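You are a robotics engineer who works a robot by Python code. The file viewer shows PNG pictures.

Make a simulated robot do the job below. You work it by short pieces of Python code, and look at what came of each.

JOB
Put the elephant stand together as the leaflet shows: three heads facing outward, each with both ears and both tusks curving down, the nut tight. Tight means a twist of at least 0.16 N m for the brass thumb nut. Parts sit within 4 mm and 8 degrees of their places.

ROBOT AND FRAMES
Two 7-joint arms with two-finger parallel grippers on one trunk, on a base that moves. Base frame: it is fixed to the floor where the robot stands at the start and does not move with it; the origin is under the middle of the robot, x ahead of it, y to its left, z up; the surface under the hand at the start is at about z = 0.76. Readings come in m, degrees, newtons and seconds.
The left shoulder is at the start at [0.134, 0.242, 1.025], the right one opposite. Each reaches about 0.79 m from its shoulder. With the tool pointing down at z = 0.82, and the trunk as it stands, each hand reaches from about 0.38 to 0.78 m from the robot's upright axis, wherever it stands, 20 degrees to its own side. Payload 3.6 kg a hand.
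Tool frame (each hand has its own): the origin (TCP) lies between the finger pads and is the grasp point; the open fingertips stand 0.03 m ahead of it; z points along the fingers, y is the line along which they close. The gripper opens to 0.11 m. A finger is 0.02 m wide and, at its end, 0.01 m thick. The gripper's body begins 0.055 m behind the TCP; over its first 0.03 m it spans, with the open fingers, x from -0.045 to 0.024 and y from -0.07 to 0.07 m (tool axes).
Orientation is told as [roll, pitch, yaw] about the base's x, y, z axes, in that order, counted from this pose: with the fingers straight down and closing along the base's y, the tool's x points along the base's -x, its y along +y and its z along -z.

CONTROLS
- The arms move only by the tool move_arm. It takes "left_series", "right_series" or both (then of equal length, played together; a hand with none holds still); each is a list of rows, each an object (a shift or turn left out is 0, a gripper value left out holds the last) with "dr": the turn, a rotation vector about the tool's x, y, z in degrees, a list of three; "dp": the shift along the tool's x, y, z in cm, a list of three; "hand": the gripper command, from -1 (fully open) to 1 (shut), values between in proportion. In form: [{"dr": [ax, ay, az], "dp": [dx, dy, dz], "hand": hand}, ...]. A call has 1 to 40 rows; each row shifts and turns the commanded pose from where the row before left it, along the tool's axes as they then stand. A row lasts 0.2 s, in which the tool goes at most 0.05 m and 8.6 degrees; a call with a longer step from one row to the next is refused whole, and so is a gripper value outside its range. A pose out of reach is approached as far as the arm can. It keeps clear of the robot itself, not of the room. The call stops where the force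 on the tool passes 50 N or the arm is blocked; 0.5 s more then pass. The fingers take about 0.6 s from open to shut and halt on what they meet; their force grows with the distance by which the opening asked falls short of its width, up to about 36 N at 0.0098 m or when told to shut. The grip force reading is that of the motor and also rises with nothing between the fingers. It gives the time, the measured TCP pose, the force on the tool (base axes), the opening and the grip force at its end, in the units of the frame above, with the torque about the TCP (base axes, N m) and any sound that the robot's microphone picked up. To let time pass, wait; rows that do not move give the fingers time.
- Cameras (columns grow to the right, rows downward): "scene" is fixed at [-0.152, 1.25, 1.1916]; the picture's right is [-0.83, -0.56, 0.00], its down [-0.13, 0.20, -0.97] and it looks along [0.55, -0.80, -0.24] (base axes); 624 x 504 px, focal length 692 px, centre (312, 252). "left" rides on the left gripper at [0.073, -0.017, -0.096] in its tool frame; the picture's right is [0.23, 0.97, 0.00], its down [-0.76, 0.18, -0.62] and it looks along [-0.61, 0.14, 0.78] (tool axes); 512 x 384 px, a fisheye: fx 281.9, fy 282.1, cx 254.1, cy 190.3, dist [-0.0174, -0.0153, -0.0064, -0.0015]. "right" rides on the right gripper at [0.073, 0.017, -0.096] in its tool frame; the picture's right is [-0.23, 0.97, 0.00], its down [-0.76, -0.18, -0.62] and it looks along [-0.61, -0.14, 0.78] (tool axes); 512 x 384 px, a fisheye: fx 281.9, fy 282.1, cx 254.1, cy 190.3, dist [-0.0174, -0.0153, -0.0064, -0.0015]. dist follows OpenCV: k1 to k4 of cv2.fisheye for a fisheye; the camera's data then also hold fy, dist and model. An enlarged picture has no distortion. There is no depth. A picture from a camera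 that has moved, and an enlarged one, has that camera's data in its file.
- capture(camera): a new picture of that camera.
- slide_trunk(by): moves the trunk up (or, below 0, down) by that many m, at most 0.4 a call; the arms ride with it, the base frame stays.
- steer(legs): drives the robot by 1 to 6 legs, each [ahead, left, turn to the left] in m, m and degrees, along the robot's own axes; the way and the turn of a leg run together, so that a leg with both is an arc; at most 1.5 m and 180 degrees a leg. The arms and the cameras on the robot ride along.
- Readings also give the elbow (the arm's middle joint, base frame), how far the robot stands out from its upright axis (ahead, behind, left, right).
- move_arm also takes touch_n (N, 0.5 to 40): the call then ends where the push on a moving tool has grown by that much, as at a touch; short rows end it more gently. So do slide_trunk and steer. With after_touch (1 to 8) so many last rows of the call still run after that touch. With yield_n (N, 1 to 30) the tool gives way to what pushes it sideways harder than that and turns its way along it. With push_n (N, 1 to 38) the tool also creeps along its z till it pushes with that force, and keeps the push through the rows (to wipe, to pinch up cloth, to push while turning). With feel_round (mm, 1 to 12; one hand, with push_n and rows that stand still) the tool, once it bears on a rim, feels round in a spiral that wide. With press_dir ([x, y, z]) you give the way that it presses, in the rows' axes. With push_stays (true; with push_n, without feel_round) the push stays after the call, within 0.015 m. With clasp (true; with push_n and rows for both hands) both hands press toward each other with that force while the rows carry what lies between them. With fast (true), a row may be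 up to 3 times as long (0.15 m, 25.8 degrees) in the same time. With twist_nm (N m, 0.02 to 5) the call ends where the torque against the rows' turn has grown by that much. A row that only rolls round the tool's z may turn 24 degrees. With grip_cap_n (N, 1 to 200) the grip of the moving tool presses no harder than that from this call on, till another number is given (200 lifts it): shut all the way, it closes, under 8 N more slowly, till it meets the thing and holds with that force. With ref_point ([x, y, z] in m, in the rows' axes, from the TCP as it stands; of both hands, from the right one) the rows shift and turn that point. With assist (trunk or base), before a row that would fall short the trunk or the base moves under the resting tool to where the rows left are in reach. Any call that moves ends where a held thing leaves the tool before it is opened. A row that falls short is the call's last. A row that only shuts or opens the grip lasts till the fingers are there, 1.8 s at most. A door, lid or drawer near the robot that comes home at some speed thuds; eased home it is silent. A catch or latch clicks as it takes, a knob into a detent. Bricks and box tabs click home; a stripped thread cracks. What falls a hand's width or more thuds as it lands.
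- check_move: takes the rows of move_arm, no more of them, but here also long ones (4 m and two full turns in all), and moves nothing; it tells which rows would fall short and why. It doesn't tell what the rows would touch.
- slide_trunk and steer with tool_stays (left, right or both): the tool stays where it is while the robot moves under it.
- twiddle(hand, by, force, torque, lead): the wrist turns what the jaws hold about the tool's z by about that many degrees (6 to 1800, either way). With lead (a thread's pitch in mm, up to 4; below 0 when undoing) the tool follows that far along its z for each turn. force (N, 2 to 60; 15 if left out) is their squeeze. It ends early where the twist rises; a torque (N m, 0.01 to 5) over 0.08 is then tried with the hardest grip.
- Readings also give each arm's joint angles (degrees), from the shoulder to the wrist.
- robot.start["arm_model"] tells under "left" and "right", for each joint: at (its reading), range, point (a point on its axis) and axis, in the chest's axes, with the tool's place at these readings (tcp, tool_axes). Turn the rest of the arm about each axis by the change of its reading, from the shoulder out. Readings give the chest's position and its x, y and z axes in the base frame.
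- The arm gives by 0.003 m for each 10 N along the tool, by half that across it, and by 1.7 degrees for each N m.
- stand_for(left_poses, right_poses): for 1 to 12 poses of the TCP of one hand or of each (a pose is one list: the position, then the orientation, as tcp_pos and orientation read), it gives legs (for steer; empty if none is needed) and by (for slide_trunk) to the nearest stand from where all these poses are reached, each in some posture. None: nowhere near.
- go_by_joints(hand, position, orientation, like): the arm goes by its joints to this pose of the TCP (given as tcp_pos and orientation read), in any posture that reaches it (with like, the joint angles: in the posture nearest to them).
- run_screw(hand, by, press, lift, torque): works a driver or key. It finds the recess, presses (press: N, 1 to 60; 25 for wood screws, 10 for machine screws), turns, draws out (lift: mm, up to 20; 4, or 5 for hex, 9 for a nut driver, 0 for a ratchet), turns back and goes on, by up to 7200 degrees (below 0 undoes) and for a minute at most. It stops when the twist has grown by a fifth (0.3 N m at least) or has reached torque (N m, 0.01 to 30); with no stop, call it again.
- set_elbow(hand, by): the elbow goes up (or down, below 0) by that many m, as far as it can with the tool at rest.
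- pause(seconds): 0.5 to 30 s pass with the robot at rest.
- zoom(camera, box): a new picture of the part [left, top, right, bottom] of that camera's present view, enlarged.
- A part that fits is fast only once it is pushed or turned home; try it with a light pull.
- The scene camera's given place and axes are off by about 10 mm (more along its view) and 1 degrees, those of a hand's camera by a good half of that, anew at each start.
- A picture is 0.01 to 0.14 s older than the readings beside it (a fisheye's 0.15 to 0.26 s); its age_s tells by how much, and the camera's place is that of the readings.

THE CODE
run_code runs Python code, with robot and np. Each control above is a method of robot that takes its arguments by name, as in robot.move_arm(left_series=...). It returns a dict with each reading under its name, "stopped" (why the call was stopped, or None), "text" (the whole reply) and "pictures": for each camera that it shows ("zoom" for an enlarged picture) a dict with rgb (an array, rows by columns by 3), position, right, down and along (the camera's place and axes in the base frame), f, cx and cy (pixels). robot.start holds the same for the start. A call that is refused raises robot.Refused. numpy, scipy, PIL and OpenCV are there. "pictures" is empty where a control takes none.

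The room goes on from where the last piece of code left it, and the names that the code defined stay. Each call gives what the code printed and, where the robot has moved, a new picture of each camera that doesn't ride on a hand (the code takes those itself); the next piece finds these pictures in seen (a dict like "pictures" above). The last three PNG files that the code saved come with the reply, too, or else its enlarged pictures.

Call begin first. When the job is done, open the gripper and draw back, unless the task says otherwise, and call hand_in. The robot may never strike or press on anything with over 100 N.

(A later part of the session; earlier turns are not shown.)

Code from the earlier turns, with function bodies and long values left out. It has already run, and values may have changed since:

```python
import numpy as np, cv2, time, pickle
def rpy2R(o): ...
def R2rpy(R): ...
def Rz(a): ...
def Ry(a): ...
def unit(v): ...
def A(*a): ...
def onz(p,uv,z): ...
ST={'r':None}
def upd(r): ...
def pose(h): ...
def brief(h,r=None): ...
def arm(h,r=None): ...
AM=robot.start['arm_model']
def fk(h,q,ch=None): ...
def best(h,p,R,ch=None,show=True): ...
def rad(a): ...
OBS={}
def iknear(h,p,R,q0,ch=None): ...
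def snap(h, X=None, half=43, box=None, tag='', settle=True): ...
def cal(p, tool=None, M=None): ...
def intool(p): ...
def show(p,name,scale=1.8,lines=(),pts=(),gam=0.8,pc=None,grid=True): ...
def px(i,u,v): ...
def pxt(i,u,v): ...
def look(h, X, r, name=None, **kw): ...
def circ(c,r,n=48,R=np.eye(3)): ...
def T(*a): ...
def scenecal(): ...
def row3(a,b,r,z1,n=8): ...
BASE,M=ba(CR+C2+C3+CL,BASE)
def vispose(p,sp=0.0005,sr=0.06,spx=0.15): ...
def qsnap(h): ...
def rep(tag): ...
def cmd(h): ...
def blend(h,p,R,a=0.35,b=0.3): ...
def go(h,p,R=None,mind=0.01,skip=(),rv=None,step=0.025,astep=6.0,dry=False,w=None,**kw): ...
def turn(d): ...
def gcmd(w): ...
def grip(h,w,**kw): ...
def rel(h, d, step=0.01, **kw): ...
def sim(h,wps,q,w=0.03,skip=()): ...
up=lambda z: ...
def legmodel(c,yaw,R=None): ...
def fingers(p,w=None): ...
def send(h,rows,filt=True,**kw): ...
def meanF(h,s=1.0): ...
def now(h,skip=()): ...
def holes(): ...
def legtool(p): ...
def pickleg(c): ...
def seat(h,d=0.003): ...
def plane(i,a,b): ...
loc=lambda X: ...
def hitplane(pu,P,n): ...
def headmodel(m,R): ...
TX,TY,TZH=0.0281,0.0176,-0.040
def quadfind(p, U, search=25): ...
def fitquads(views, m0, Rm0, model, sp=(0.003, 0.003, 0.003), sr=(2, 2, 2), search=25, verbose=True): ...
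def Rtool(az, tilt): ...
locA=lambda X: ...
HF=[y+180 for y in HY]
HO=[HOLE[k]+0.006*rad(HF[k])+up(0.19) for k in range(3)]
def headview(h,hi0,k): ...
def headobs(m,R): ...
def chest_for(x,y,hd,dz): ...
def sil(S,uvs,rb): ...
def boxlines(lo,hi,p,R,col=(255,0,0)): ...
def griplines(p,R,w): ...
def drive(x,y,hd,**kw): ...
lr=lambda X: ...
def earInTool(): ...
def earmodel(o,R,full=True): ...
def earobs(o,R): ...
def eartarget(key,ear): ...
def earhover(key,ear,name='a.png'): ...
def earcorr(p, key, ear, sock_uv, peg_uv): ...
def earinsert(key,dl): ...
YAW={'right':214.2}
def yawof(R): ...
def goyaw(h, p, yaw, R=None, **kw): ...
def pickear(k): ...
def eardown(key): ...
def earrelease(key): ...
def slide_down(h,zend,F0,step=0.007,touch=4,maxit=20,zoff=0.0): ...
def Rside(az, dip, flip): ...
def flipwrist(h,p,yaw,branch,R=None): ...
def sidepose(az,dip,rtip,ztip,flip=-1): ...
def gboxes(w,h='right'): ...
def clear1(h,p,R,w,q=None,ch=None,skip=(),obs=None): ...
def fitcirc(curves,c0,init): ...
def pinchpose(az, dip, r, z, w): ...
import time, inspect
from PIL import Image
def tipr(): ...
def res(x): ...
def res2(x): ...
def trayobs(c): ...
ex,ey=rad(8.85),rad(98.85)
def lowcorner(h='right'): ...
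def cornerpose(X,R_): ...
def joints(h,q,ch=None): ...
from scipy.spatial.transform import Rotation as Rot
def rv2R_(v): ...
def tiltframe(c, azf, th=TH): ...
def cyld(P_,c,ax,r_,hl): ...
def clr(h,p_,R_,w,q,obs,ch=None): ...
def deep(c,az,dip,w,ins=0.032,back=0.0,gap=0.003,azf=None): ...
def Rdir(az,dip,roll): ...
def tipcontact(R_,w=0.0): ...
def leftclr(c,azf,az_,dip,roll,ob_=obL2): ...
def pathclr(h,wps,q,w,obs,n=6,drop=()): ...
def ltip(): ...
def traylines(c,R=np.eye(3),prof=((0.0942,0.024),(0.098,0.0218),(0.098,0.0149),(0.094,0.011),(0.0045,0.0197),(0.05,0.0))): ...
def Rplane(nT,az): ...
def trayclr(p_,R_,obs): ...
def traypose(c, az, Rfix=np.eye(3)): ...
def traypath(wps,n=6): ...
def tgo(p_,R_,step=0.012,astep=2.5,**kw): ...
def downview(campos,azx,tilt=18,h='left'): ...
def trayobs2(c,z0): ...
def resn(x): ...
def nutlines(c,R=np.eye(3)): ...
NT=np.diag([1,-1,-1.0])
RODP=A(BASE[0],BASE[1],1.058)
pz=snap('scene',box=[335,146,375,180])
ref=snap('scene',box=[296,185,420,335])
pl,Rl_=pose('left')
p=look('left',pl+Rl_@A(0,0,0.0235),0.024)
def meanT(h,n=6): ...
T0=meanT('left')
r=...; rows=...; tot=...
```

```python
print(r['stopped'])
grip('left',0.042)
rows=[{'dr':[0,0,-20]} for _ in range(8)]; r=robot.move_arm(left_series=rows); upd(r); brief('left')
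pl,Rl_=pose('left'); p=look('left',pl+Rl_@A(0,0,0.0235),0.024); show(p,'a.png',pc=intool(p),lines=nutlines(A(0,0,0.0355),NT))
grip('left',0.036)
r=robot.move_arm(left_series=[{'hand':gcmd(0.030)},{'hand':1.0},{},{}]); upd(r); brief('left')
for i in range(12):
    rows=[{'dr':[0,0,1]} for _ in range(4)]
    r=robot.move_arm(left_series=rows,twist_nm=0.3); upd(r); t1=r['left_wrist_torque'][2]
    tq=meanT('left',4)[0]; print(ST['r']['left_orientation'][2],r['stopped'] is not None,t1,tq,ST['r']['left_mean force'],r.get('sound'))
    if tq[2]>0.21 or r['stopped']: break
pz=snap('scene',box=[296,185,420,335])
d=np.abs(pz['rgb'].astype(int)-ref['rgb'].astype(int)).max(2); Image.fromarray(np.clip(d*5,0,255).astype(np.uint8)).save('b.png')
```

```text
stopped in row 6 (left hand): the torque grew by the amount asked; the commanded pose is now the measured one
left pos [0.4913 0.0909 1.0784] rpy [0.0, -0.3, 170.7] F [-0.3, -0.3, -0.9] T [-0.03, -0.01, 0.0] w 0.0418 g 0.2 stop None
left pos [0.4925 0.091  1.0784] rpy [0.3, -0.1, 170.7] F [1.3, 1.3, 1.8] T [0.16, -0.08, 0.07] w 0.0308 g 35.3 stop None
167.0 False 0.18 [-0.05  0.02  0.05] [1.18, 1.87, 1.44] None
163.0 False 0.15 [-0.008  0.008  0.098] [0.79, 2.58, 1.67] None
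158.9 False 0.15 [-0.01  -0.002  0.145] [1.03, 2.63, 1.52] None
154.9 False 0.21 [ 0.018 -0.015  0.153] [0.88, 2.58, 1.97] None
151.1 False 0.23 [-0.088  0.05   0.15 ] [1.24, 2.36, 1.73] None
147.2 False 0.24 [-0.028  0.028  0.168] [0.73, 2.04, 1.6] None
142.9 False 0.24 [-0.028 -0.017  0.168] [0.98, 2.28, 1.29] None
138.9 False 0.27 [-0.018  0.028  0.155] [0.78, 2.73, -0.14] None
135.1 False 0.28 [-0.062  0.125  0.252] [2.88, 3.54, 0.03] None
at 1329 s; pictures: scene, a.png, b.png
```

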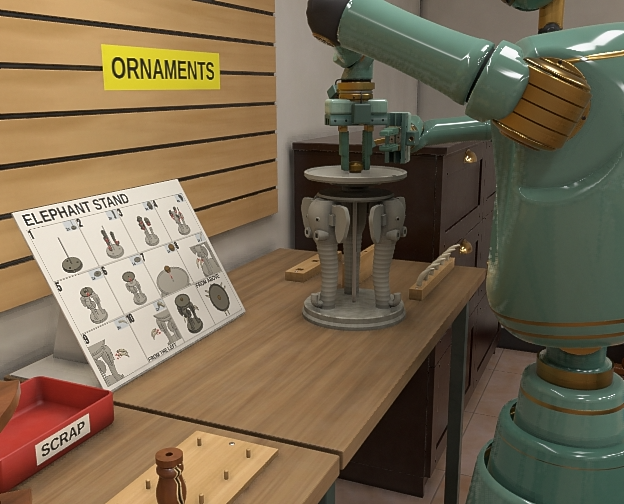

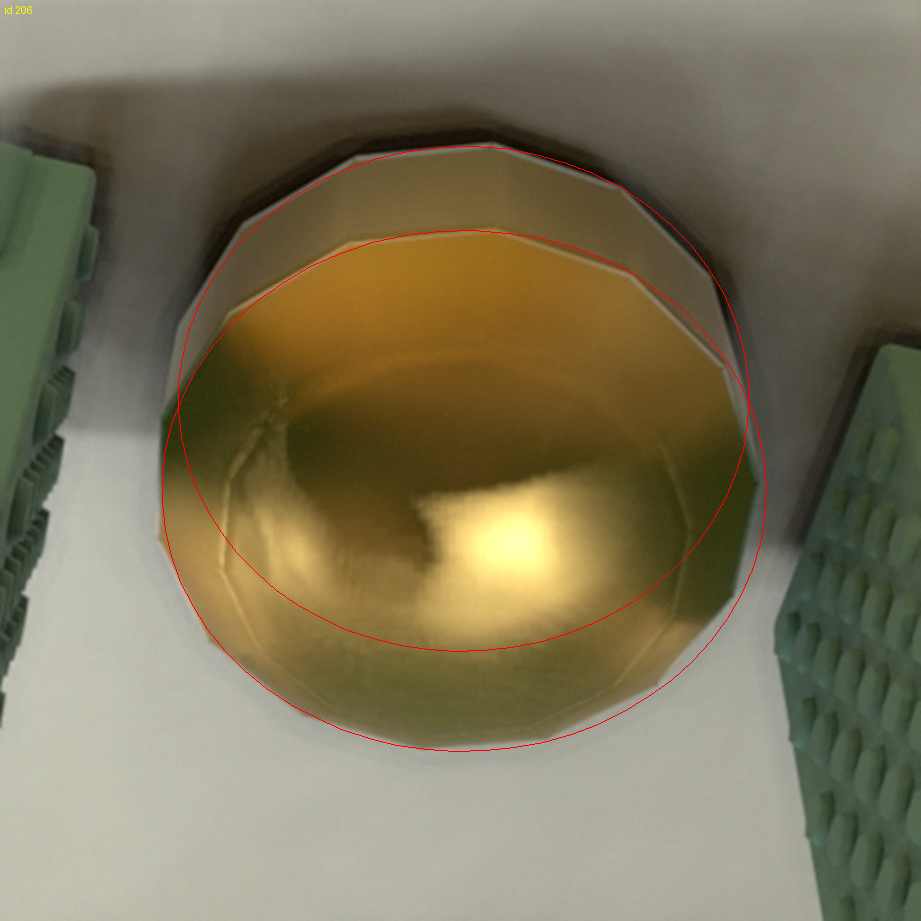

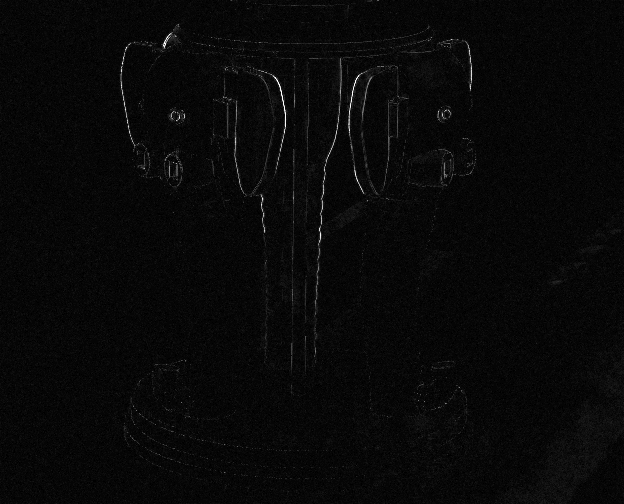

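```python
print(meanT('left',8))
pl,Rl_=pose('left'); p=look('left',pl+Rl_@A(0,0,0.0235),0.024); show(p,'a.png',pc=intool(p),lines=nutlines(A(0,0,0.0355),NT))
grip('left',0.05); r=rel('left',up(0.05),step=0.01,filt=False); brief('left')
OBS['nutS']=np.vstack([circ(A(BASE[0],BASE[1],z),0.016) for z in (1.05,1.06,1.067)])
p=look('right',RODP+up(-0.005),0.022); show(p,'b.png',grid=False)
```

```text
(array([-0.061,  0.121,  0.153]), array([0.023, 0.036, 0.035]))
left pos [0.4923 0.0889 1.1301] rpy [0.1, -0.1, 134.4] F [-0.9, 0.0, 0.4] T [0.0, 0.0, 0.03] w 0.0496 g 0.0 stop None
at 1338 s; pictures: scene, a.png, b.png
```

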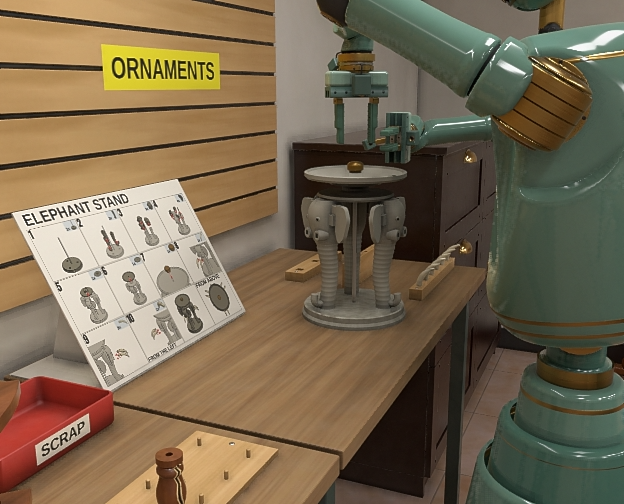

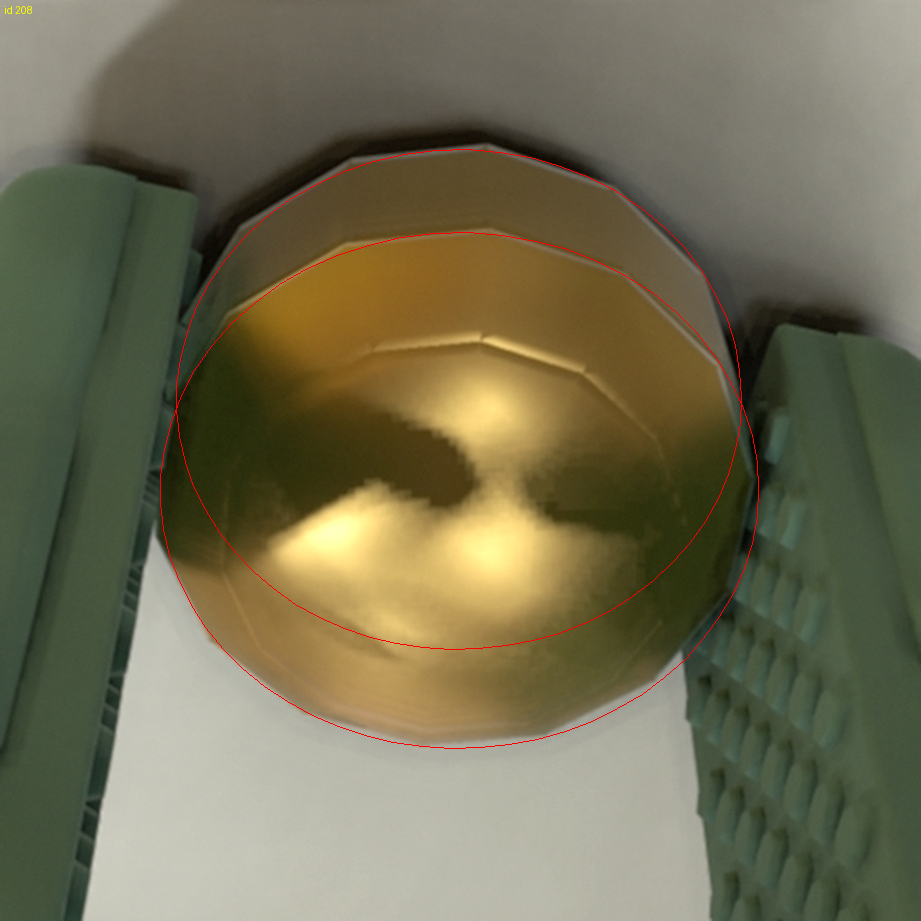

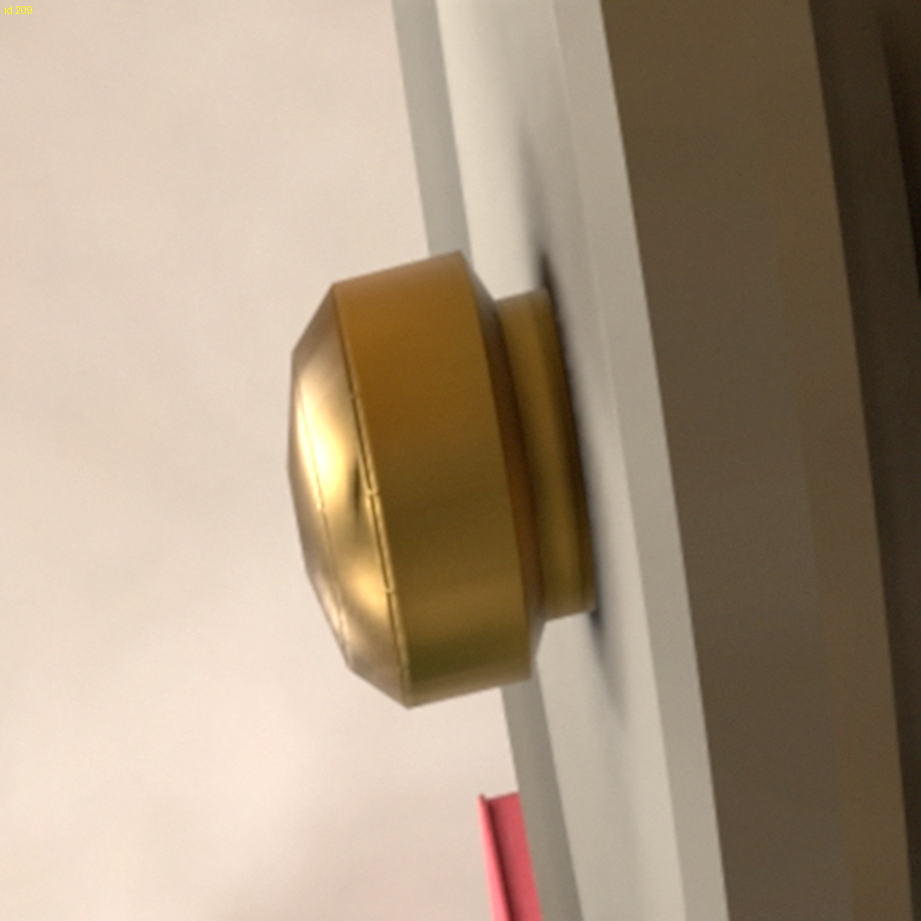

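```python
YAW['left']=134
goyaw('left',A(0.42,0.38,1.17),150)
Rv=rpy2R([0,0,188.85])
qR=np.array(ST['r']['right_joint angles']); obA={k:v for k,v in OBS.items() if k not in ('leaflet','easel','wall')}
wp=[(A(0.50,-0.16,1.05),Rside(95,45,-1)),(A(0.44,-0.20,0.95),Rv)]
pathclr('right',wp,qR,0.02,obA)
for w_ in wp: go('right',*w_)
brief('right'); arm('right')
p=look('right',A(0.44,-0.20,0.80),0.16); show(p,'a.png')
```

```text
[ 0.5  -0.16  1.05] (0.0799, 'trayS', 'f+', np.float64(0.17)) [ 15.  96. -10. 121. -65.  71.   3.]
[ 0.44 -0.2   0.95] (0.089, 'tusks', 'f+', np.float64(1.0)) [ -16.  120.    2.  141. -108.   62.   45.]
right pos [ 0.4408 -0.1997  0.9487] rpy [-0.2, 0.3, -171.1] F [-0.2, 0.7, 0.3] T [0.01, 0.01, -0.03] w 0.02 g 0.1 stop None
right q [42.5, 83.4, -41.7, 141.1, -134.4, 108.5, 23.3] elbow [0.3003, -0.4476, 1.1484] chest [0.1216, 0.0708, 1.1845]
at 1347 s; pictures: scene, a.png
```

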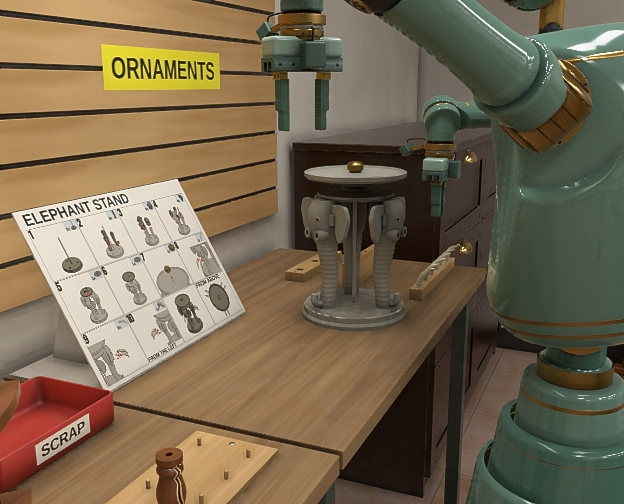

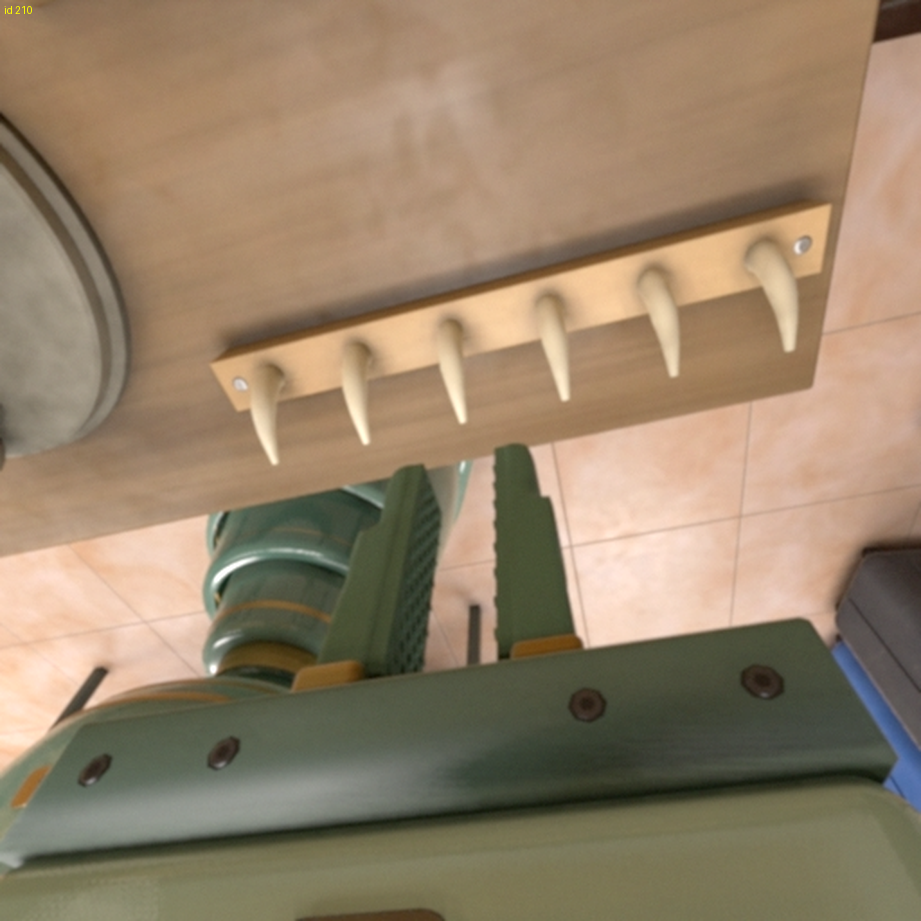

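```python
p=look('right',A(0.43,-0.12,0.80),0.05); show(p,'a.png')
pz=snap('scene',box=[404,248,466,298]); show(pz,'b.png',scale=1.8)
pz=snap('scene',box=[85,240,225,380]); show(pz,'c.png',scale=1.8,grid=False)
```

```text
at 1348 s; pictures: scene, a.png, b.png, c.png
```

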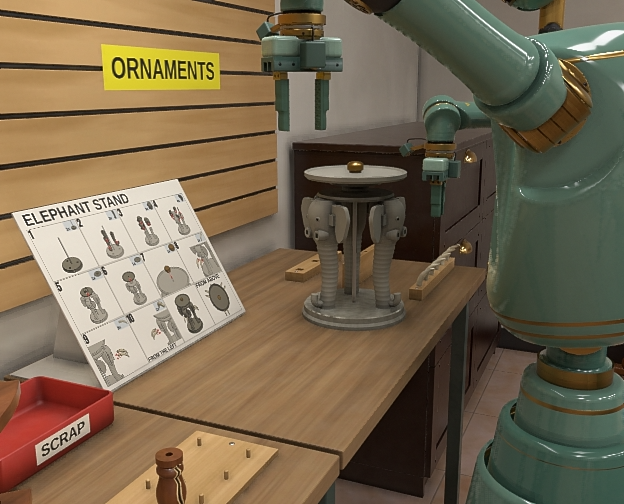

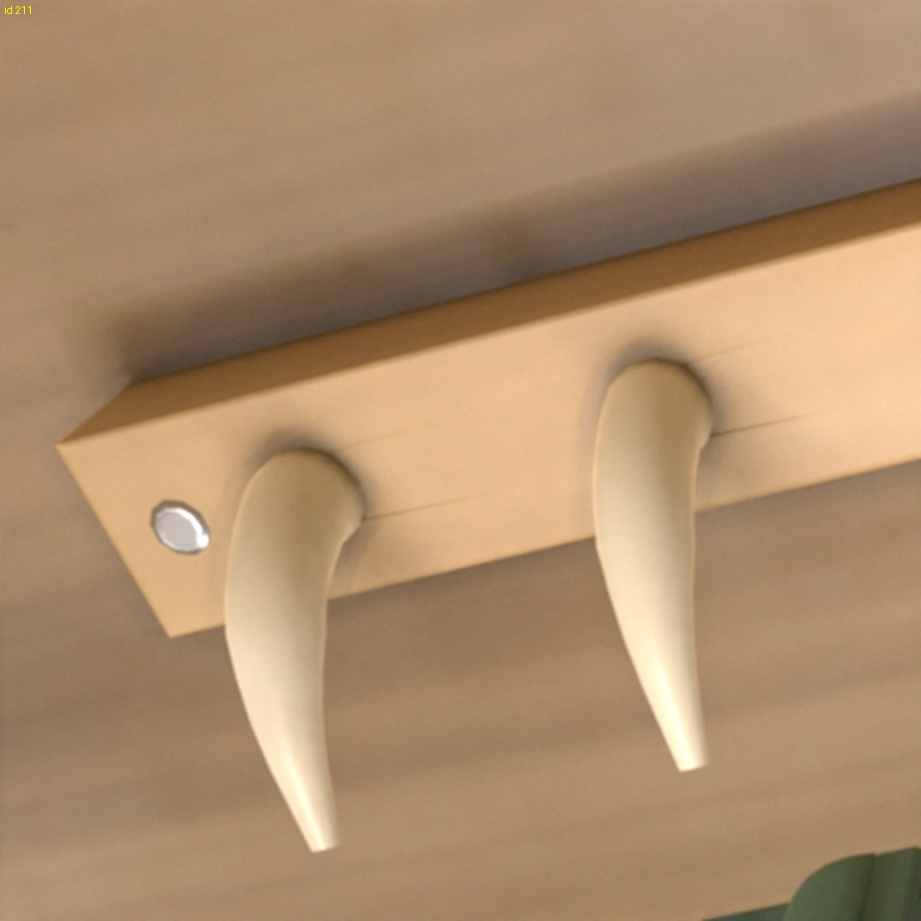

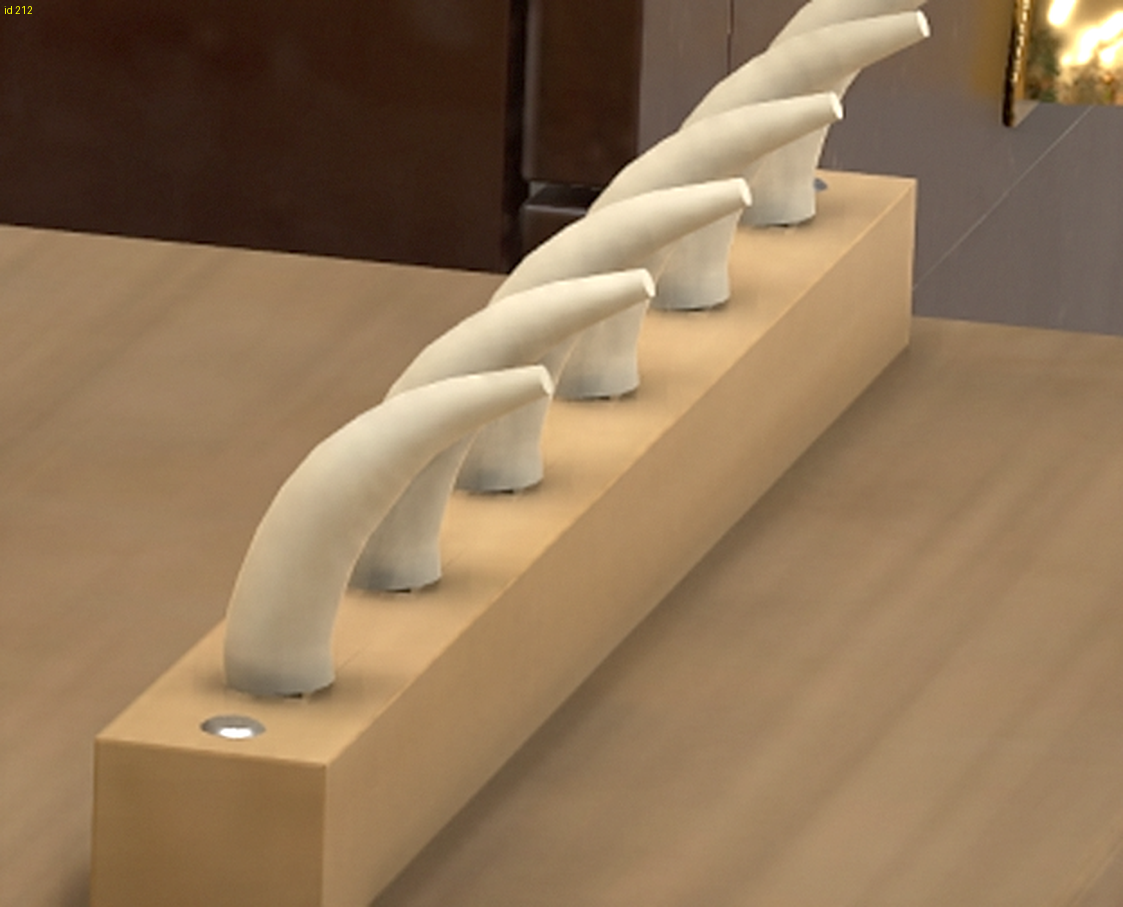

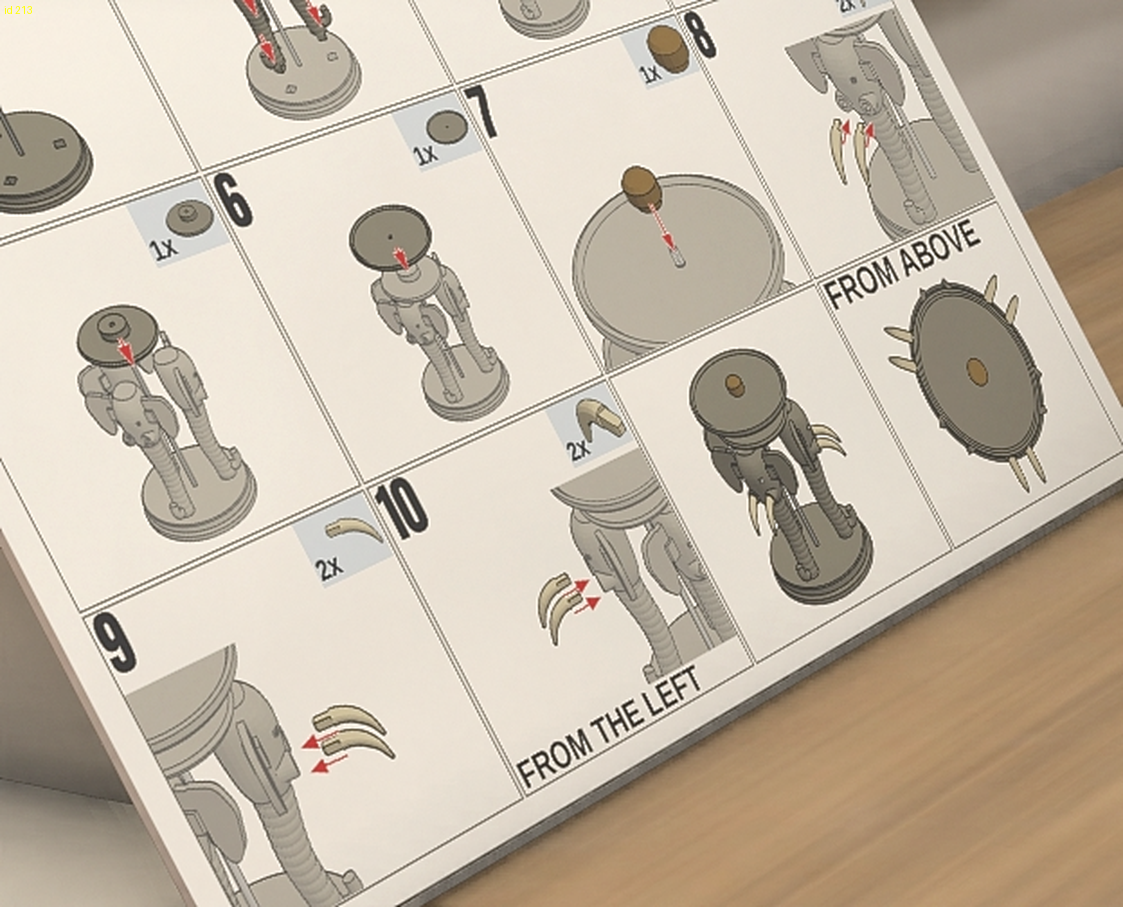

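```python
ca=T((211,57,444),(212,95,741)); cb=T((211,170,637),(212,327,765)); sc=T((211,181,527),(212,233,727))
t1=T((211,326,848),(212,547,381)); t2=T((211,693,766),(212,649,284))
zr=(ca[2]+cb[2])/2
c3=onz(*px(210,831,205),zr); c4=onz(*px(210,820,272),zr); c1=onz(*px(210,211,363),zr); c2=onz(*px(210,238,411),zr)
tb=lambda X:np.array([X@ex,X@ey,X[2]]).round(4)
for X in (ca,cb,c1,c2,c3,c4,sc,t1,t2): print(tb(X))
print('rack dir',np.degrees(np.arctan2(*((c1+c2-c3-c4)[1::-1]))))
for u,v in [(275,464),(366,443),(463,423),(566,400),(674,376),(789,351)]: print(tb(onz(*px(210,u,v),t1[2])))
# profile in the tusk's plane
P0=t1
for u,v in [(225,680),(228,600),(262,520),(315,448),(385,401),(460,374),(540,366),(553,395),(490,423),(430,462),(380,520),(345,590),(332,650),(333,683)]:
    print(tb(hitplane(px(212,u,v),P0,ey)))
```

```text
[ 0.4378 -0.0552  0.7825] err mm [0.2 0.2]
    [ 0.4101 -0.0596  0.7828] err mm [0.2 0.2]
    [ 0.4257 -0.0675  0.783 ] err mm [0.2 0.2]
    [ 0.3978 -0.0918  0.8238] err mm [0.2 0.2]
    [ 0.4056 -0.1414  0.8236] err mm [0. 0.]
[ 0.4241 -0.1219  0.7825]
[ 0.3961 -0.122   0.7828]
[ 0.4238 -0.1228  0.7826]
[ 0.3957 -0.1221  0.7826]
[ 0.4241 -0.4328  0.7826]
[ 0.3964 -0.4326  0.7826]
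[ 0.4102 -0.1322  0.783 ]
[ 0.3789 -0.1519  0.8238]
[ 0.379  -0.2021  0.8236]
rack dir 98.9488588651948
[ 0.3784 -0.151   0.8238]
[ 0.3791 -0.2016  0.8238]
[ 0.3785 -0.252   0.8238]
[ 0.3788 -0.3027  0.8238]
[ 0.3791 -0.3527  0.8238]
[ 0.3791 -0.4028  0.8238]
[ 0.4168 -0.1519  0.7827]
[ 0.4168 -0.1519  0.7927]
[ 0.4129 -0.1519  0.8031]
[ 0.4068 -0.1519  0.8126]
[ 0.3985 -0.1519  0.8193]
[ 0.3896 -0.1519  0.8235]
[ 0.38   -0.1519  0.8255]
[ 0.3783 -0.1519  0.8221]
[ 0.3857 -0.1519  0.8179]
[ 0.3928 -0.1519  0.8124]
[ 0.3986 -0.1519  0.8046]
[ 0.4025 -0.1519  0.7955]
[ 0.4039 -0.1519  0.7879]
[ 0.4036 -0.1519  0.7838]
at 1348 s; pictures: none, as the robot has not moved
```

```python
TKX=0.4102; TKZ=0.7826; TKY=[-0.1520-0.0501*i for i in range(6)]
TK=[ex*TKX+ey*y+up(TKZ) for y in TKY]
Rb=Rz(20)@Rside(180,65,-1)@rv2R_(A(0,0,np.radians(-90)))
print(Rb.round(2))
if Rb[2,0]>0: Rb=Rb@rv2R_(A(0,0,np.pi))
print(Rb.round(2),R2rpy(Rb))
r=go('left',A(0.36,0.46,1.17),Rb); brief('left')
p=cal(robot.capture(camera='left')['pictures']['left']) if False else None
pc_=robot.capture(camera='left')['pictures']['left']
Image.fromarray(pc_['rgb']).resize((1024,768)).save('a.png')
print(pc_['position'],pc_['along'])
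```

```text
[[-0.85 -0.34 -0.4 ]
 [-0.31  0.94 -0.14]
 [ 0.42 -0.   -0.91]]
[[ 0.85  0.34 -0.4 ]
 [ 0.31 -0.94 -0.14]
 [-0.42  0.   -0.91]] [   0.  -25. -160.]
left pos [0.36   0.4593 1.1699] rpy [0.0, -24.7, -160.4] F [-0.5, -0.5, -0.3] T [0.01, -0.01, 0.02] w 0.0496 g 0.1 stop None
[0.4535 0.5111 1.2273] [-0.7805 -0.4294 -0.4542]
at 1351 s; pictures: scene, a.png
```

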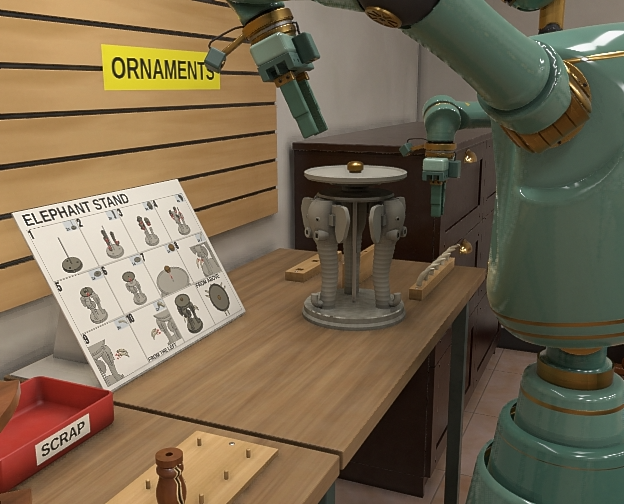

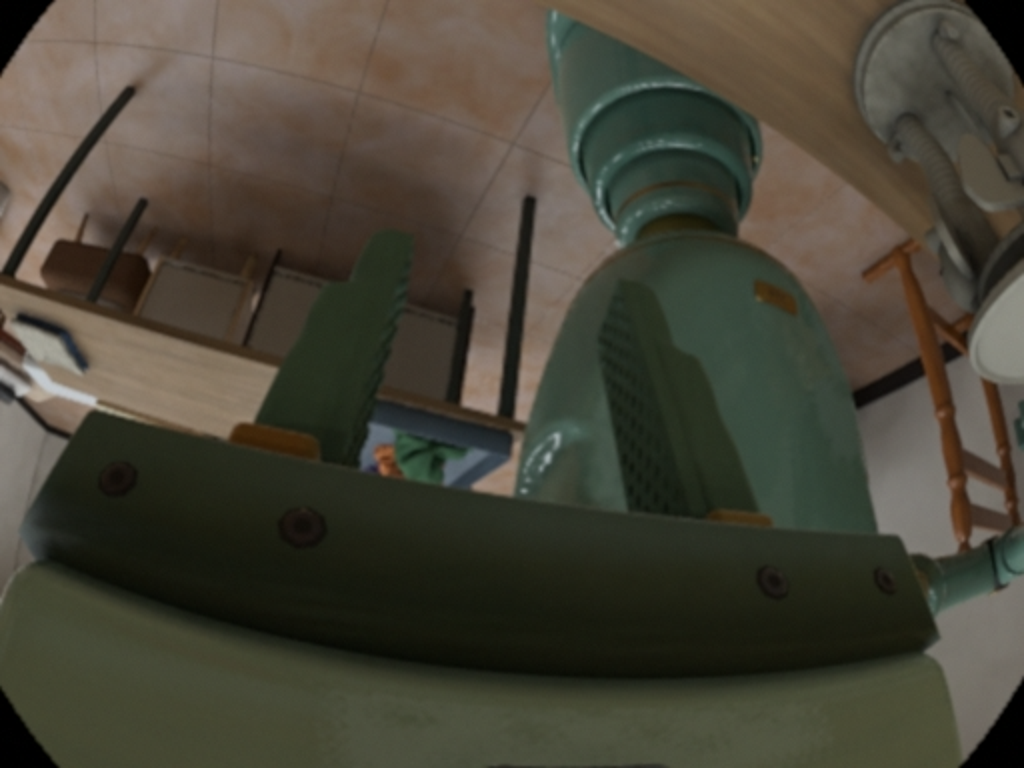

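```python
import cv2
def fishray(pc,u,v):
    K=np.array([[pc['f'],0,pc['cx']],[0,pc.get('fy',pc['f']),pc['cy']],[0,0,1.]]); D=np.array(pc['dist'],float)
    n=cv2.fisheye.undistortPoints(np.array([[[u,v]]],float),K,D)[0,0]
    return unit(n[0]*np.array(pc['right'])+n[1]*np.array(pc['down'])+np.array(pc['along']))
def fishz(pc,u,v,z):
    d=fishray(pc,u,v); o=np.array(pc['position']); return o+d*(z-o[2])/d[2]
for nm,u,v,z in [('leg1',130,90,0),('leg2',530,198,0),('leg3',143,202,0),('leg4',468,292,0),('edge',10,280,0.74),('edge',300,368,0.74),('edge',515,425,0.74),('chair',868,275,0),('chair',912,245,0)]:
    print(nm,fishz(pc_,u/2,v/2,z).round(2))
print(ST['r']['stands out'])
```

```text
leg1 [-0.79  1.23  0.  ]
leg2 [-0.59 -0.07  0.  ]
leg3 [-1.34  1.15  0.  ]
leg4 [-1.14 -0.15  0.  ]
edge [-0.73  1.17  0.74]
edge [-0.63  0.41  0.74]
edge [-0.56 -0.08  0.74]
chair [-0.06 -1.2   0.  ]
chair [ 0.16 -1.17  0.  ]
[0.502, 0.328, 0.573, 0.618]
at 1351 s; pictures: none, as the robot has not moved
```

```python
print(HF,[h.round(4) for h in HO] if not isinstance(HO,dict) else {k:v.round(4) for k,v in HO.items()},TX,TY,TZH)
HFk=[184.2,304.2,64.2]
def holepos(k,s): f=rad(HFk[k]); return np.array(HO[k])+f*TX+rad(HFk[k]+90)*TY*s+up(TZH)
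def Rtk(f,u):  # tusk frame: columns = back of the curve (up), side, into the socket
    return np.stack([u,np.cross(-f,u),-f],1)
RRACK=Rtk(up(1),ex)
def Rhead(k): return Rtk(rad(HFk[k]),up(1))
def graspT(al,s0=0.004,x0=-0.002):
    # tool pose in the tusk frame; al: dip of the tool in the final pose
    R_=Ry(-al) if (Ry(-al)@A(0,0,1))[0]<=0 else Ry(al)
    tip=A(x0,0,-s0-0.01*np.sin(np.radians(abs(al))))
    return tip-R_[:,2]*0.031,R_
def place(o,Rt,g): return o+Rt@g[0],Rt@g[1]
for al in (0,20):
  g=graspT(al)
  for st in [(-0.12,0.0,9,0.15),(-0.12,0.08,9,0.15),(-0.15,0.08,9,0.05),(-0.12,0.12,0,0.1),(-0.08,0.1,9,0.15)]:
    ch=chest_for(*st); row=[]
    for nm,(p_,R_) in [('pick0',place(TK[0],RRACK,g)),('pick1',place(TK[1],RRACK,g)),('ins',place(holepos(0,1),Rhead(0),g)),('pre',place(holepos(0,-1)+rad(184.2)*0.04,Rhead(0),g))]:
        q,mg=iknear('right',p_,R_,np.array([42.5,60,-60,110,-134,90,23]),ch)
        wr=p_-R_[:,2]*0.19
        row.append('%s %s d=%.2f'%(nm,None if q is None else q.round(0).astype(int).tolist(),np.hypot(wr[0]-st[0],wr[1]-st[1])))
    print(al,st,*row,sep='\n    ')
```

```text
[np.float64(184.19995257917878), np.float64(304.1999525791788), np.float64(424.1999525791788)] [array([0.4224, 0.0847, 0.9742]), array([0.5315, 0.032 , 0.9742]), array([0.5226, 0.1528, 0.9742])] 0.0281 0.0176 -0.04
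0
    (-0.12, 0.0, 9, 0.15)
    pick0 [70, 31, -78, 83, -145, 101, 20] d=0.55
    pick1 [67, 37, -73, 85, -146, 102, 14] d=0.57
    ins [-2, -17, -34, 105, -78, -41, -106] d=0.30
    pre [-4, -17, -42, 104, -83, -48, -99] d=0.26
0
    (-0.12, 0.08, 9, 0.15)
    pick0 [64, 42, -70, 88, -147, 103, 12] d=0.57
    pick1 [65, 47, -71, 87, -142, 99, 8] d=0.60
    ins [-3, -2, -32, 117, -61, -44, -109] d=0.29
    pre [-12, -11, -34, 117, -77, -38, -108] d=0.25
0
    (-0.15, 0.08, 9, 0.05)
    pick0 [77, 46, -64, 99, -150, 121, 6] d=0.60
    pick1 [75, 51, -60, 98, -149, 120, 0] d=0.62
    ins [11, -3, -36, 133, -39, -61, -129] d=0.32
    pre [5, -7, -45, 133, -51, -62, -126] d=0.28
0
    (-0.12, 0.12, 0, 0.1)
    pick0 [70, 35, -65, 89, -154, 116, -1] d=0.58
    pick1 [72, 41, -66, 87, -149, 112, -4] d=0.61
    ins [8, 5, -41, 126, -42, -55, -118] d=0.30
    pre [-1, -2, -46, 127, -54, -51, -120] d=0.25
0
    (-0.08, 0.1, 9, 0.15)
    pick0 [58, 48, -66, 100, -150, 104, 14] d=0.54
    pick1 [57, 54, -65, 98, -145, 100, 10] d=0.57
    ins [-11, 1, -33, 124, -66, -43, -108] d=0.26
    pre [-26, -16, -31, 123, -94, -24, -104] d=0.21
20
    (-0.12, 0.0, 9, 0.15)
    pick0 [76, 18, -82, 54, -135, 116, -3] d=0.63
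    pick1 [75, 24, -79, 56, -138, 118, -9] d=0.64
    ins [5, -17, -38, 114, -36, -70, -127] d=0.31
    pre [4, -16, -48, 113, -41, -78, -117] d=0.27
20
    (-0.12, 0.08, 9, 0.15)
    pick0 [74, 30, -78, 62, -138, 118, -9] d=0.64
    pick1 [75, 35, -81, 60, -134, 116, -13] d=0.66
    ins [1, -9, -31, 127, -24, -70, -135] d=0.30
    pre [-7, -14, -38, 127, -36, -67, -134] d=0.26
20
    (-0.15, 0.08, 9, 0.05)
    pick0 [89, 37, -77, 75, -141, 133, -11] d=0.67
    pick1 [89, 42, -76, 74, -142, 134, -18] d=0.69
    ins [18, -16, -33, 138, -13, -94, -141] d=0.33
    pre [154, -17, -136, 138, -159, 101, 137] d=0.29
20
    (-0.12, 0.12, 0, 0.1)
    pick0 [85, 25, -84, 62, -137, 124, -14] d=0.65
    pick1 [85, 29, -84, 59, -137, 124, -21] d=0.68
    ins [8, -11, -35, 133, -13, -80, -143] d=0.31
    pre [-1, -15, -43, 134, -25, -76, -144] d=0.26
20
    (-0.08, 0.1, 9, 0.15)
    pick0 [70, 39, -77, 77, -137, 117, -2] d=0.61
    pick1 [71, 44, -80, 75, -135, 115, -7] d=0.63
    ins [-8, -6, -32, 134, -27, -68, -136] d=0.27
    pre [-15, -10, -41, 134, -40, -65, -133] d=0.22
at 1351 s; pictures: none, as the robot has not moved
```

```python
def follow(h,wps,q,ch,n=8):
    p_,R_=wps[0]; q,_=iknear(h,p_,R_,q,ch); 
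    if q is None: return None
    Q=[q]
    for p2,R2 in wps[1:]:
        rv=Rot.from_matrix(R2@R_.T).as_rotvec()
        for t in np.linspace(0,1,n+1)[1:]:
            q,_=iknear(h,p_+(p2-p_)*t,rv2R_(rv*t)@R_,q,ch)
            if q is None: return None
            Q.append(q)
        p_,R_=p2,R2
    return np.array(Q)
def marg(h,Q):
    rg=np.array(AM[h]['range']); return np.minimum(Q-rg[:,0],rg[:,1]-Q).min(0)
g=graspT(0)
for st in [(-0.14,0.15,-25,0.1),(-0.14,0.22,-25,0.1),(-0.14,0.15,-25,0.0),(-0.14,0.15,-40,0.05),(-0.14,0.22,-15,0.05),(-0.14,0.1,-25,0.2)]:
    ch=chest_for(*st); pk=place(TK[1],RRACK,g); pre=place(holepos(0,1)+rad(184.2)*0.04,Rhead(0),g); ins=place(holepos(0,1),Rhead(0),g)
    Q=follow('right',[pk,(pk[0]+up(0.08),pk[1]),pre,ins],np.array([70,40,-70,90,-140,100,10]),ch)
    print(st, None if Q is None else (Q[0].round(0).tolist(),Q[-1].round(0).tolist(),marg('right',Q).round(0).tolist(),np.abs(np.diff(Q,axis=0)).max().round(0)))
```

```text
(-0.14, 0.15, -25, 0.1) None
(-0.14, 0.22, -25, 0.1) None
(-0.14, 0.15, -25, 0.0) ([103.0, 3.0, -83.0, 57.0, -136.0, 113.0, -18.0], [137.0, -16.0, -126.0, 120.0, 47.0, -112.0, -3.0], [7.0, 6.0, 12.0, 15.0, 1.0, 41.0, 96.0], np.float64(205.0))
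(-0.14, 0.15, -40, 0.05) None
(-0.14, 0.22, -15, 0.05) ([96.0, 26.0, -85.0, 64.0, -131.0, 104.0, -18.0], [107.0, 21.0, -124.0, 128.0, 18.0, -113.0, -26.0], [29.0, 43.0, 6.0, 7.0, 5.0, 38.0, 131.0], np.float64(195.0))
(-0.14, 0.1, -25, 0.2) None
at 1351 s; pictures: none, as the robot has not moved
```

```python
out=[]
t0=time.time()
for al in (0,15):
  g=graspT(al)
  pk=place(TK[1],RRACK,g); pre=place(holepos(0,1)+rad(184.2)*0.04,Rhead(0),g); ins=place(holepos(0,1),Rhead(0),g)
  for x in (-0.14,):
    for y in (0.05,0.13,0.21):
      for hd in (-10,5,20):
        for dz in (0.0,0.15):
            st=(x,y,hd,dz); ch=chest_for(*st)
            Q=follow('right',[pk,(pk[0]+up(0.08),pk[1]),pre,ins],np.array([70,40,-70,90,40,-100,-165]),ch,n=6)
            if Q is None: continue
            out.append((marg('right',Q).min().round(0),al,st,Q[0].round(0).tolist(),Q[-1].round(0).tolist(),marg('right',Q).round(0).tolist(),np.abs(np.diff(Q,axis=0)).max().round(0)))
out.sort(key=lambda a:-a[0]+(a[-1]>50)*100)
for o in out[:12]: print(o)
print(time.time()-t0)
```

```text
(np.float64(26.0), 0, (-0.14, 0.13, -10, 0.15), [65.0, 10.0, -49.0, 50.0, 80.0, -111.0, -136.0], [46.0, 18.0, -82.0, 106.0, -26.0, -81.0, -70.0], [98.0, 33.0, 59.0, 26.0, 69.0, 39.0, 36.0], np.float64(25.0))
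(np.float64(25.0), 0, (-0.14, 0.05, -10, 0.15), [66.0, 2.0, -52.0, 48.0, 78.0, -111.0, -129.0], [58.0, 4.0, -96.0, 95.0, -13.0, -97.0, -56.0], [97.0, 25.0, 45.0, 33.0, 70.0, 40.0, 43.0], np.float64(24.0))
(np.float64(21.0), 0, (-0.14, 0.21, -10, 0.15), [67.0, 16.0, -47.0, 45.0, 81.0, -107.0, -147.0], [29.0, 26.0, -59.0, 112.0, -36.0, -58.0, -87.0], [93.0, 39.0, 83.0, 21.0, 69.0, 43.0, 25.0], np.float64(30.0))
(np.float64(20.0), 0, (-0.14, 0.05, 5, 0.15), [60.0, 30.0, -56.0, 75.0, 92.0, -112.0, -113.0], [56.0, 19.0, -94.0, 108.0, -7.0, -113.0, -49.0], [102.0, 41.0, 46.0, 20.0, 58.0, 38.0, 59.0], np.float64(21.0))
(np.float64(13.0), 0, (-0.14, 0.13, 5, 0.15), [53.0, 36.0, -42.0, 76.0, 90.0, -116.0, -122.0], [36.0, 32.0, -73.0, 118.0, -27.0, -90.0, -68.0], [98.0, 55.0, 66.0, 13.0, 59.0, 34.0, 50.0], np.float64(27.0))
(np.float64(10.0), 0, (-0.14, 0.21, 5, 0.15), [51.0, 42.0, -38.0, 72.0, 91.0, -113.0, -134.0], [10.0, 34.0, -40.0, 124.0, -40.0, -60.0, -86.0], [72.0, 57.0, 102.0, 10.0, 60.0, 38.0, 38.0], np.float64(32.0))
(np.float64(9.0), 0, (-0.14, 0.05, -10, 0.0), [97.0, 19.0, -76.0, 82.0, 120.0, -122.0, -96.0], [106.0, -4.0, -107.0, 119.0, 50.0, -142.0, -20.0], [64.0, 19.0, 40.0, 14.0, 31.0, 9.0, 76.0], np.float64(18.0))
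(np.float64(7.0), 0, (-0.14, 0.05, 20, 0.15), [56.0, 59.0, -63.0, 93.0, 98.0, -97.0, -108.0], [63.0, 33.0, -105.0, 119.0, 17.0, -143.0, -21.0], [103.0, 55.0, 42.0, 7.0, 54.0, 21.0, 64.0], np.float64(21.0))
(np.float64(7.0), 15, (-0.14, 0.05, 5, 0.15), [60.0, 13.0, -34.0, 51.0, 91.0, -139.0, -114.0], [52.0, 19.0, -81.0, 115.0, 8.0, -112.0, -63.0], [102.0, 36.0, 59.0, 20.0, 44.0, 7.0, 58.0], np.float64(24.0))
(np.float64(7.0), 15, (-0.14, 0.05, 20, 0.15), [61.0, 50.0, -62.0, 76.0, 115.0, -116.0, -109.0], [69.0, 34.0, -102.0, 127.0, 38.0, -143.0, -21.0], [99.0, 56.0, 45.0, 7.0, 36.0, 15.0, 63.0], np.float64(20.0))
(np.float64(6.0), 15, (-0.14, 0.05, -10, 0.0), [102.0, 10.0, -82.0, 60.0, 138.0, -134.0, -98.0], [97.0, -1.0, -90.0, 121.0, 58.0, -139.0, -38.0], [60.0, 19.0, 56.0, 17.0, 11.0, 6.0, 74.0], np.float64(23.0))
(np.float64(6.0), 15, (-0.14, 0.13, 5, 0.15), [57.0, 19.0, -24.0, 53.0, 87.0, -143.0, -121.0], [41.0, 32.0, -70.0, 125.0, 0.0, -100.0, -74.0], [102.0, 42.0, 69.0, 11.0, 44.0, 6.0, 51.0], np.float64(26.0))
73.78750658035278
at 1351 s; pictures: none, as the robot has not moved
```

```python
go('left',A(0.42,0.40,1.17),rpy2R([0,0,150])); YAW['left']=150
r=drive(-0.13,0.08,-5); print(ST['r']['robot x, y, heading'],ST['r']['stopped']); brief('right'); arm('right'); brief('left')
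g=graspT(0); pk=place(TK[0],RRACK,g)
print(best('right',pk[0]+up(0.14)-ex*0.05,pk[1]))
```

```text
robot [-0.135, 0.0791, -5.0] None
[-0.135, 0.0791, -5.0] None
right pos [ 0.1468 -0.2767  0.9497] rpy [0.0, 0.2, 172.2] F [0.5, -0.1, -0.5] T [-0.03, 0.0, -0.01] w 0.02 g 0.1 stop None
right q [42.7, 83.2, -41.7, 141.1, -134.4, 108.8, 23.3] elbow [-0.0612, -0.4817, 1.1467] chest [-0.0813, 0.0739, 1.1833]
left pos [0.297  0.3034 1.1704] rpy [0.2, 0.1, 133.6] F [0.9, 1.2, 0.7] T [-0.01, -0.04, 0.01] w 0.0496 g 0.0 stop None
   S+W+ [ 103   28 -102   90 -115   96   18] m 45 el [ 0.19 -0.31  1.2 ]
   S+W- [  88   28  -80   90  119 -116  -95] m 45 el [ 0.19 -0.31  1.13]
{'S+W-': (array([  87.5752,   28.2997,  -80.0936,   89.6275,  118.8581, -115.9362,  -94.9812]), np.float64(45.14187550855411), array([ 0.1897, -0.3148,  1.1302])), 'S+W+': (array([ 102.9364,   28.0348, -102.1369,   89.6275, -115.0228,   95.743 ,   18.1793]), np.float64(44.863071148649055), array([ 0.1943, -0.314 ,  1.1961]))}
at 1357 s; pictures: scene
```

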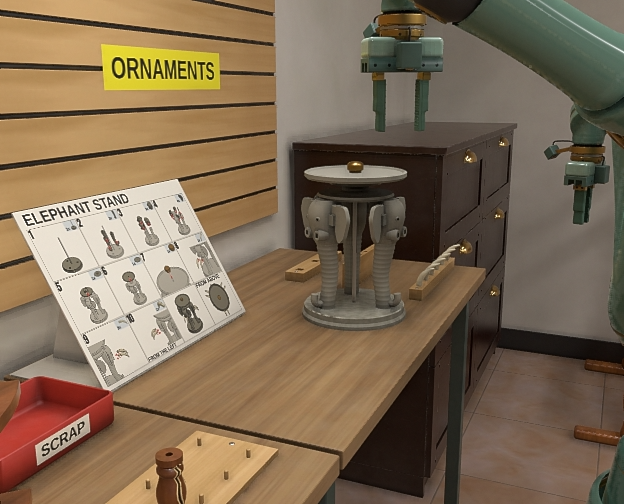

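```python
go('right',A(0.20,-0.28,1.0),rpy2R([0,0,188.85]))
r=flipwrist('right',A(0.21,-0.28,1.0),188.85,'S+W-'); brief('right'); arm('right')
```

```text
Traceback (most recent call last):
  File "code183", line 2, in <module>
    r=flipwrist('right',A(0.21,-0.28,1.0),188.85,'S+W-'); brief('right'); arm('right')
  File "code96", line 5, in flipwrist
    q=min(sol,key=lambda s:np.linalg.norm(s[0][:4]-q0[:4]))[0]; print('like',np.round(q))
      ~~~^^^^^^^^^^^^^^^^^^^^^^^^^^^^^^^^^^^^^^^^^^^^^^^^^^
ValueError: min() iterable argument is empty
at 1358 s; pictures: scene
```

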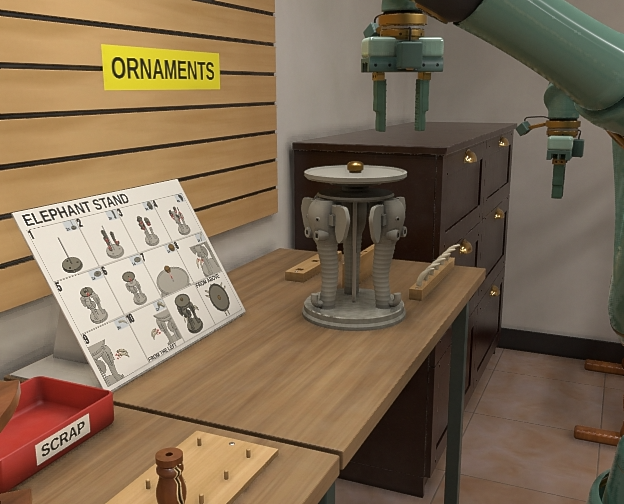

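```python
pf=A(0.24,-0.28,1.0); Rf=rpy2R([0,0,188.85])
b=best('right',pf,Rf); qf=b['S+W-'][0]; q=np.array(ST['r']['right_joint angles']); print(q)
pts=np.array([fk('right',q+(qf-q)*t)[0] for t in np.linspace(0,1,11)]); print(pts.round(2))
```

```text
S+W+ [  75   70  -61  122 -137  125   -7] m 22 el [ 0.02 -0.46  1.14]
   S+W- [  75   70  -61  122  131 -125 -100] m 22 el [ 0.02 -0.46  1.14]
   S-W+ [-29 123  27 122 -96  76  12] m 22 el [ 0.03 -0.43  1.31]
   S-W- [ -29  123   27  122  126  -76 -126] m 22 el [ 0.03 -0.43  1.31]
[  60.3   73.4  -45.   130.7 -138.3  128.2   -6.6]
[[ 0.2  -0.28  1.  ]
 [ 0.21 -0.21  1.01]
 [ 0.22 -0.14  1.06]
 [ 0.24 -0.1   1.13]
 [ 0.29 -0.1   1.2 ]
 [ 0.34 -0.14  1.23]
 [ 0.39 -0.19  1.2 ]
 [ 0.4  -0.24  1.14]
 [ 0.37 -0.26  1.06]
 [ 0.31 -0.27  1.01]
 [ 0.24 -0.28  1.  ]]
at 1358 s; pictures: none, as the robot has not moved
```

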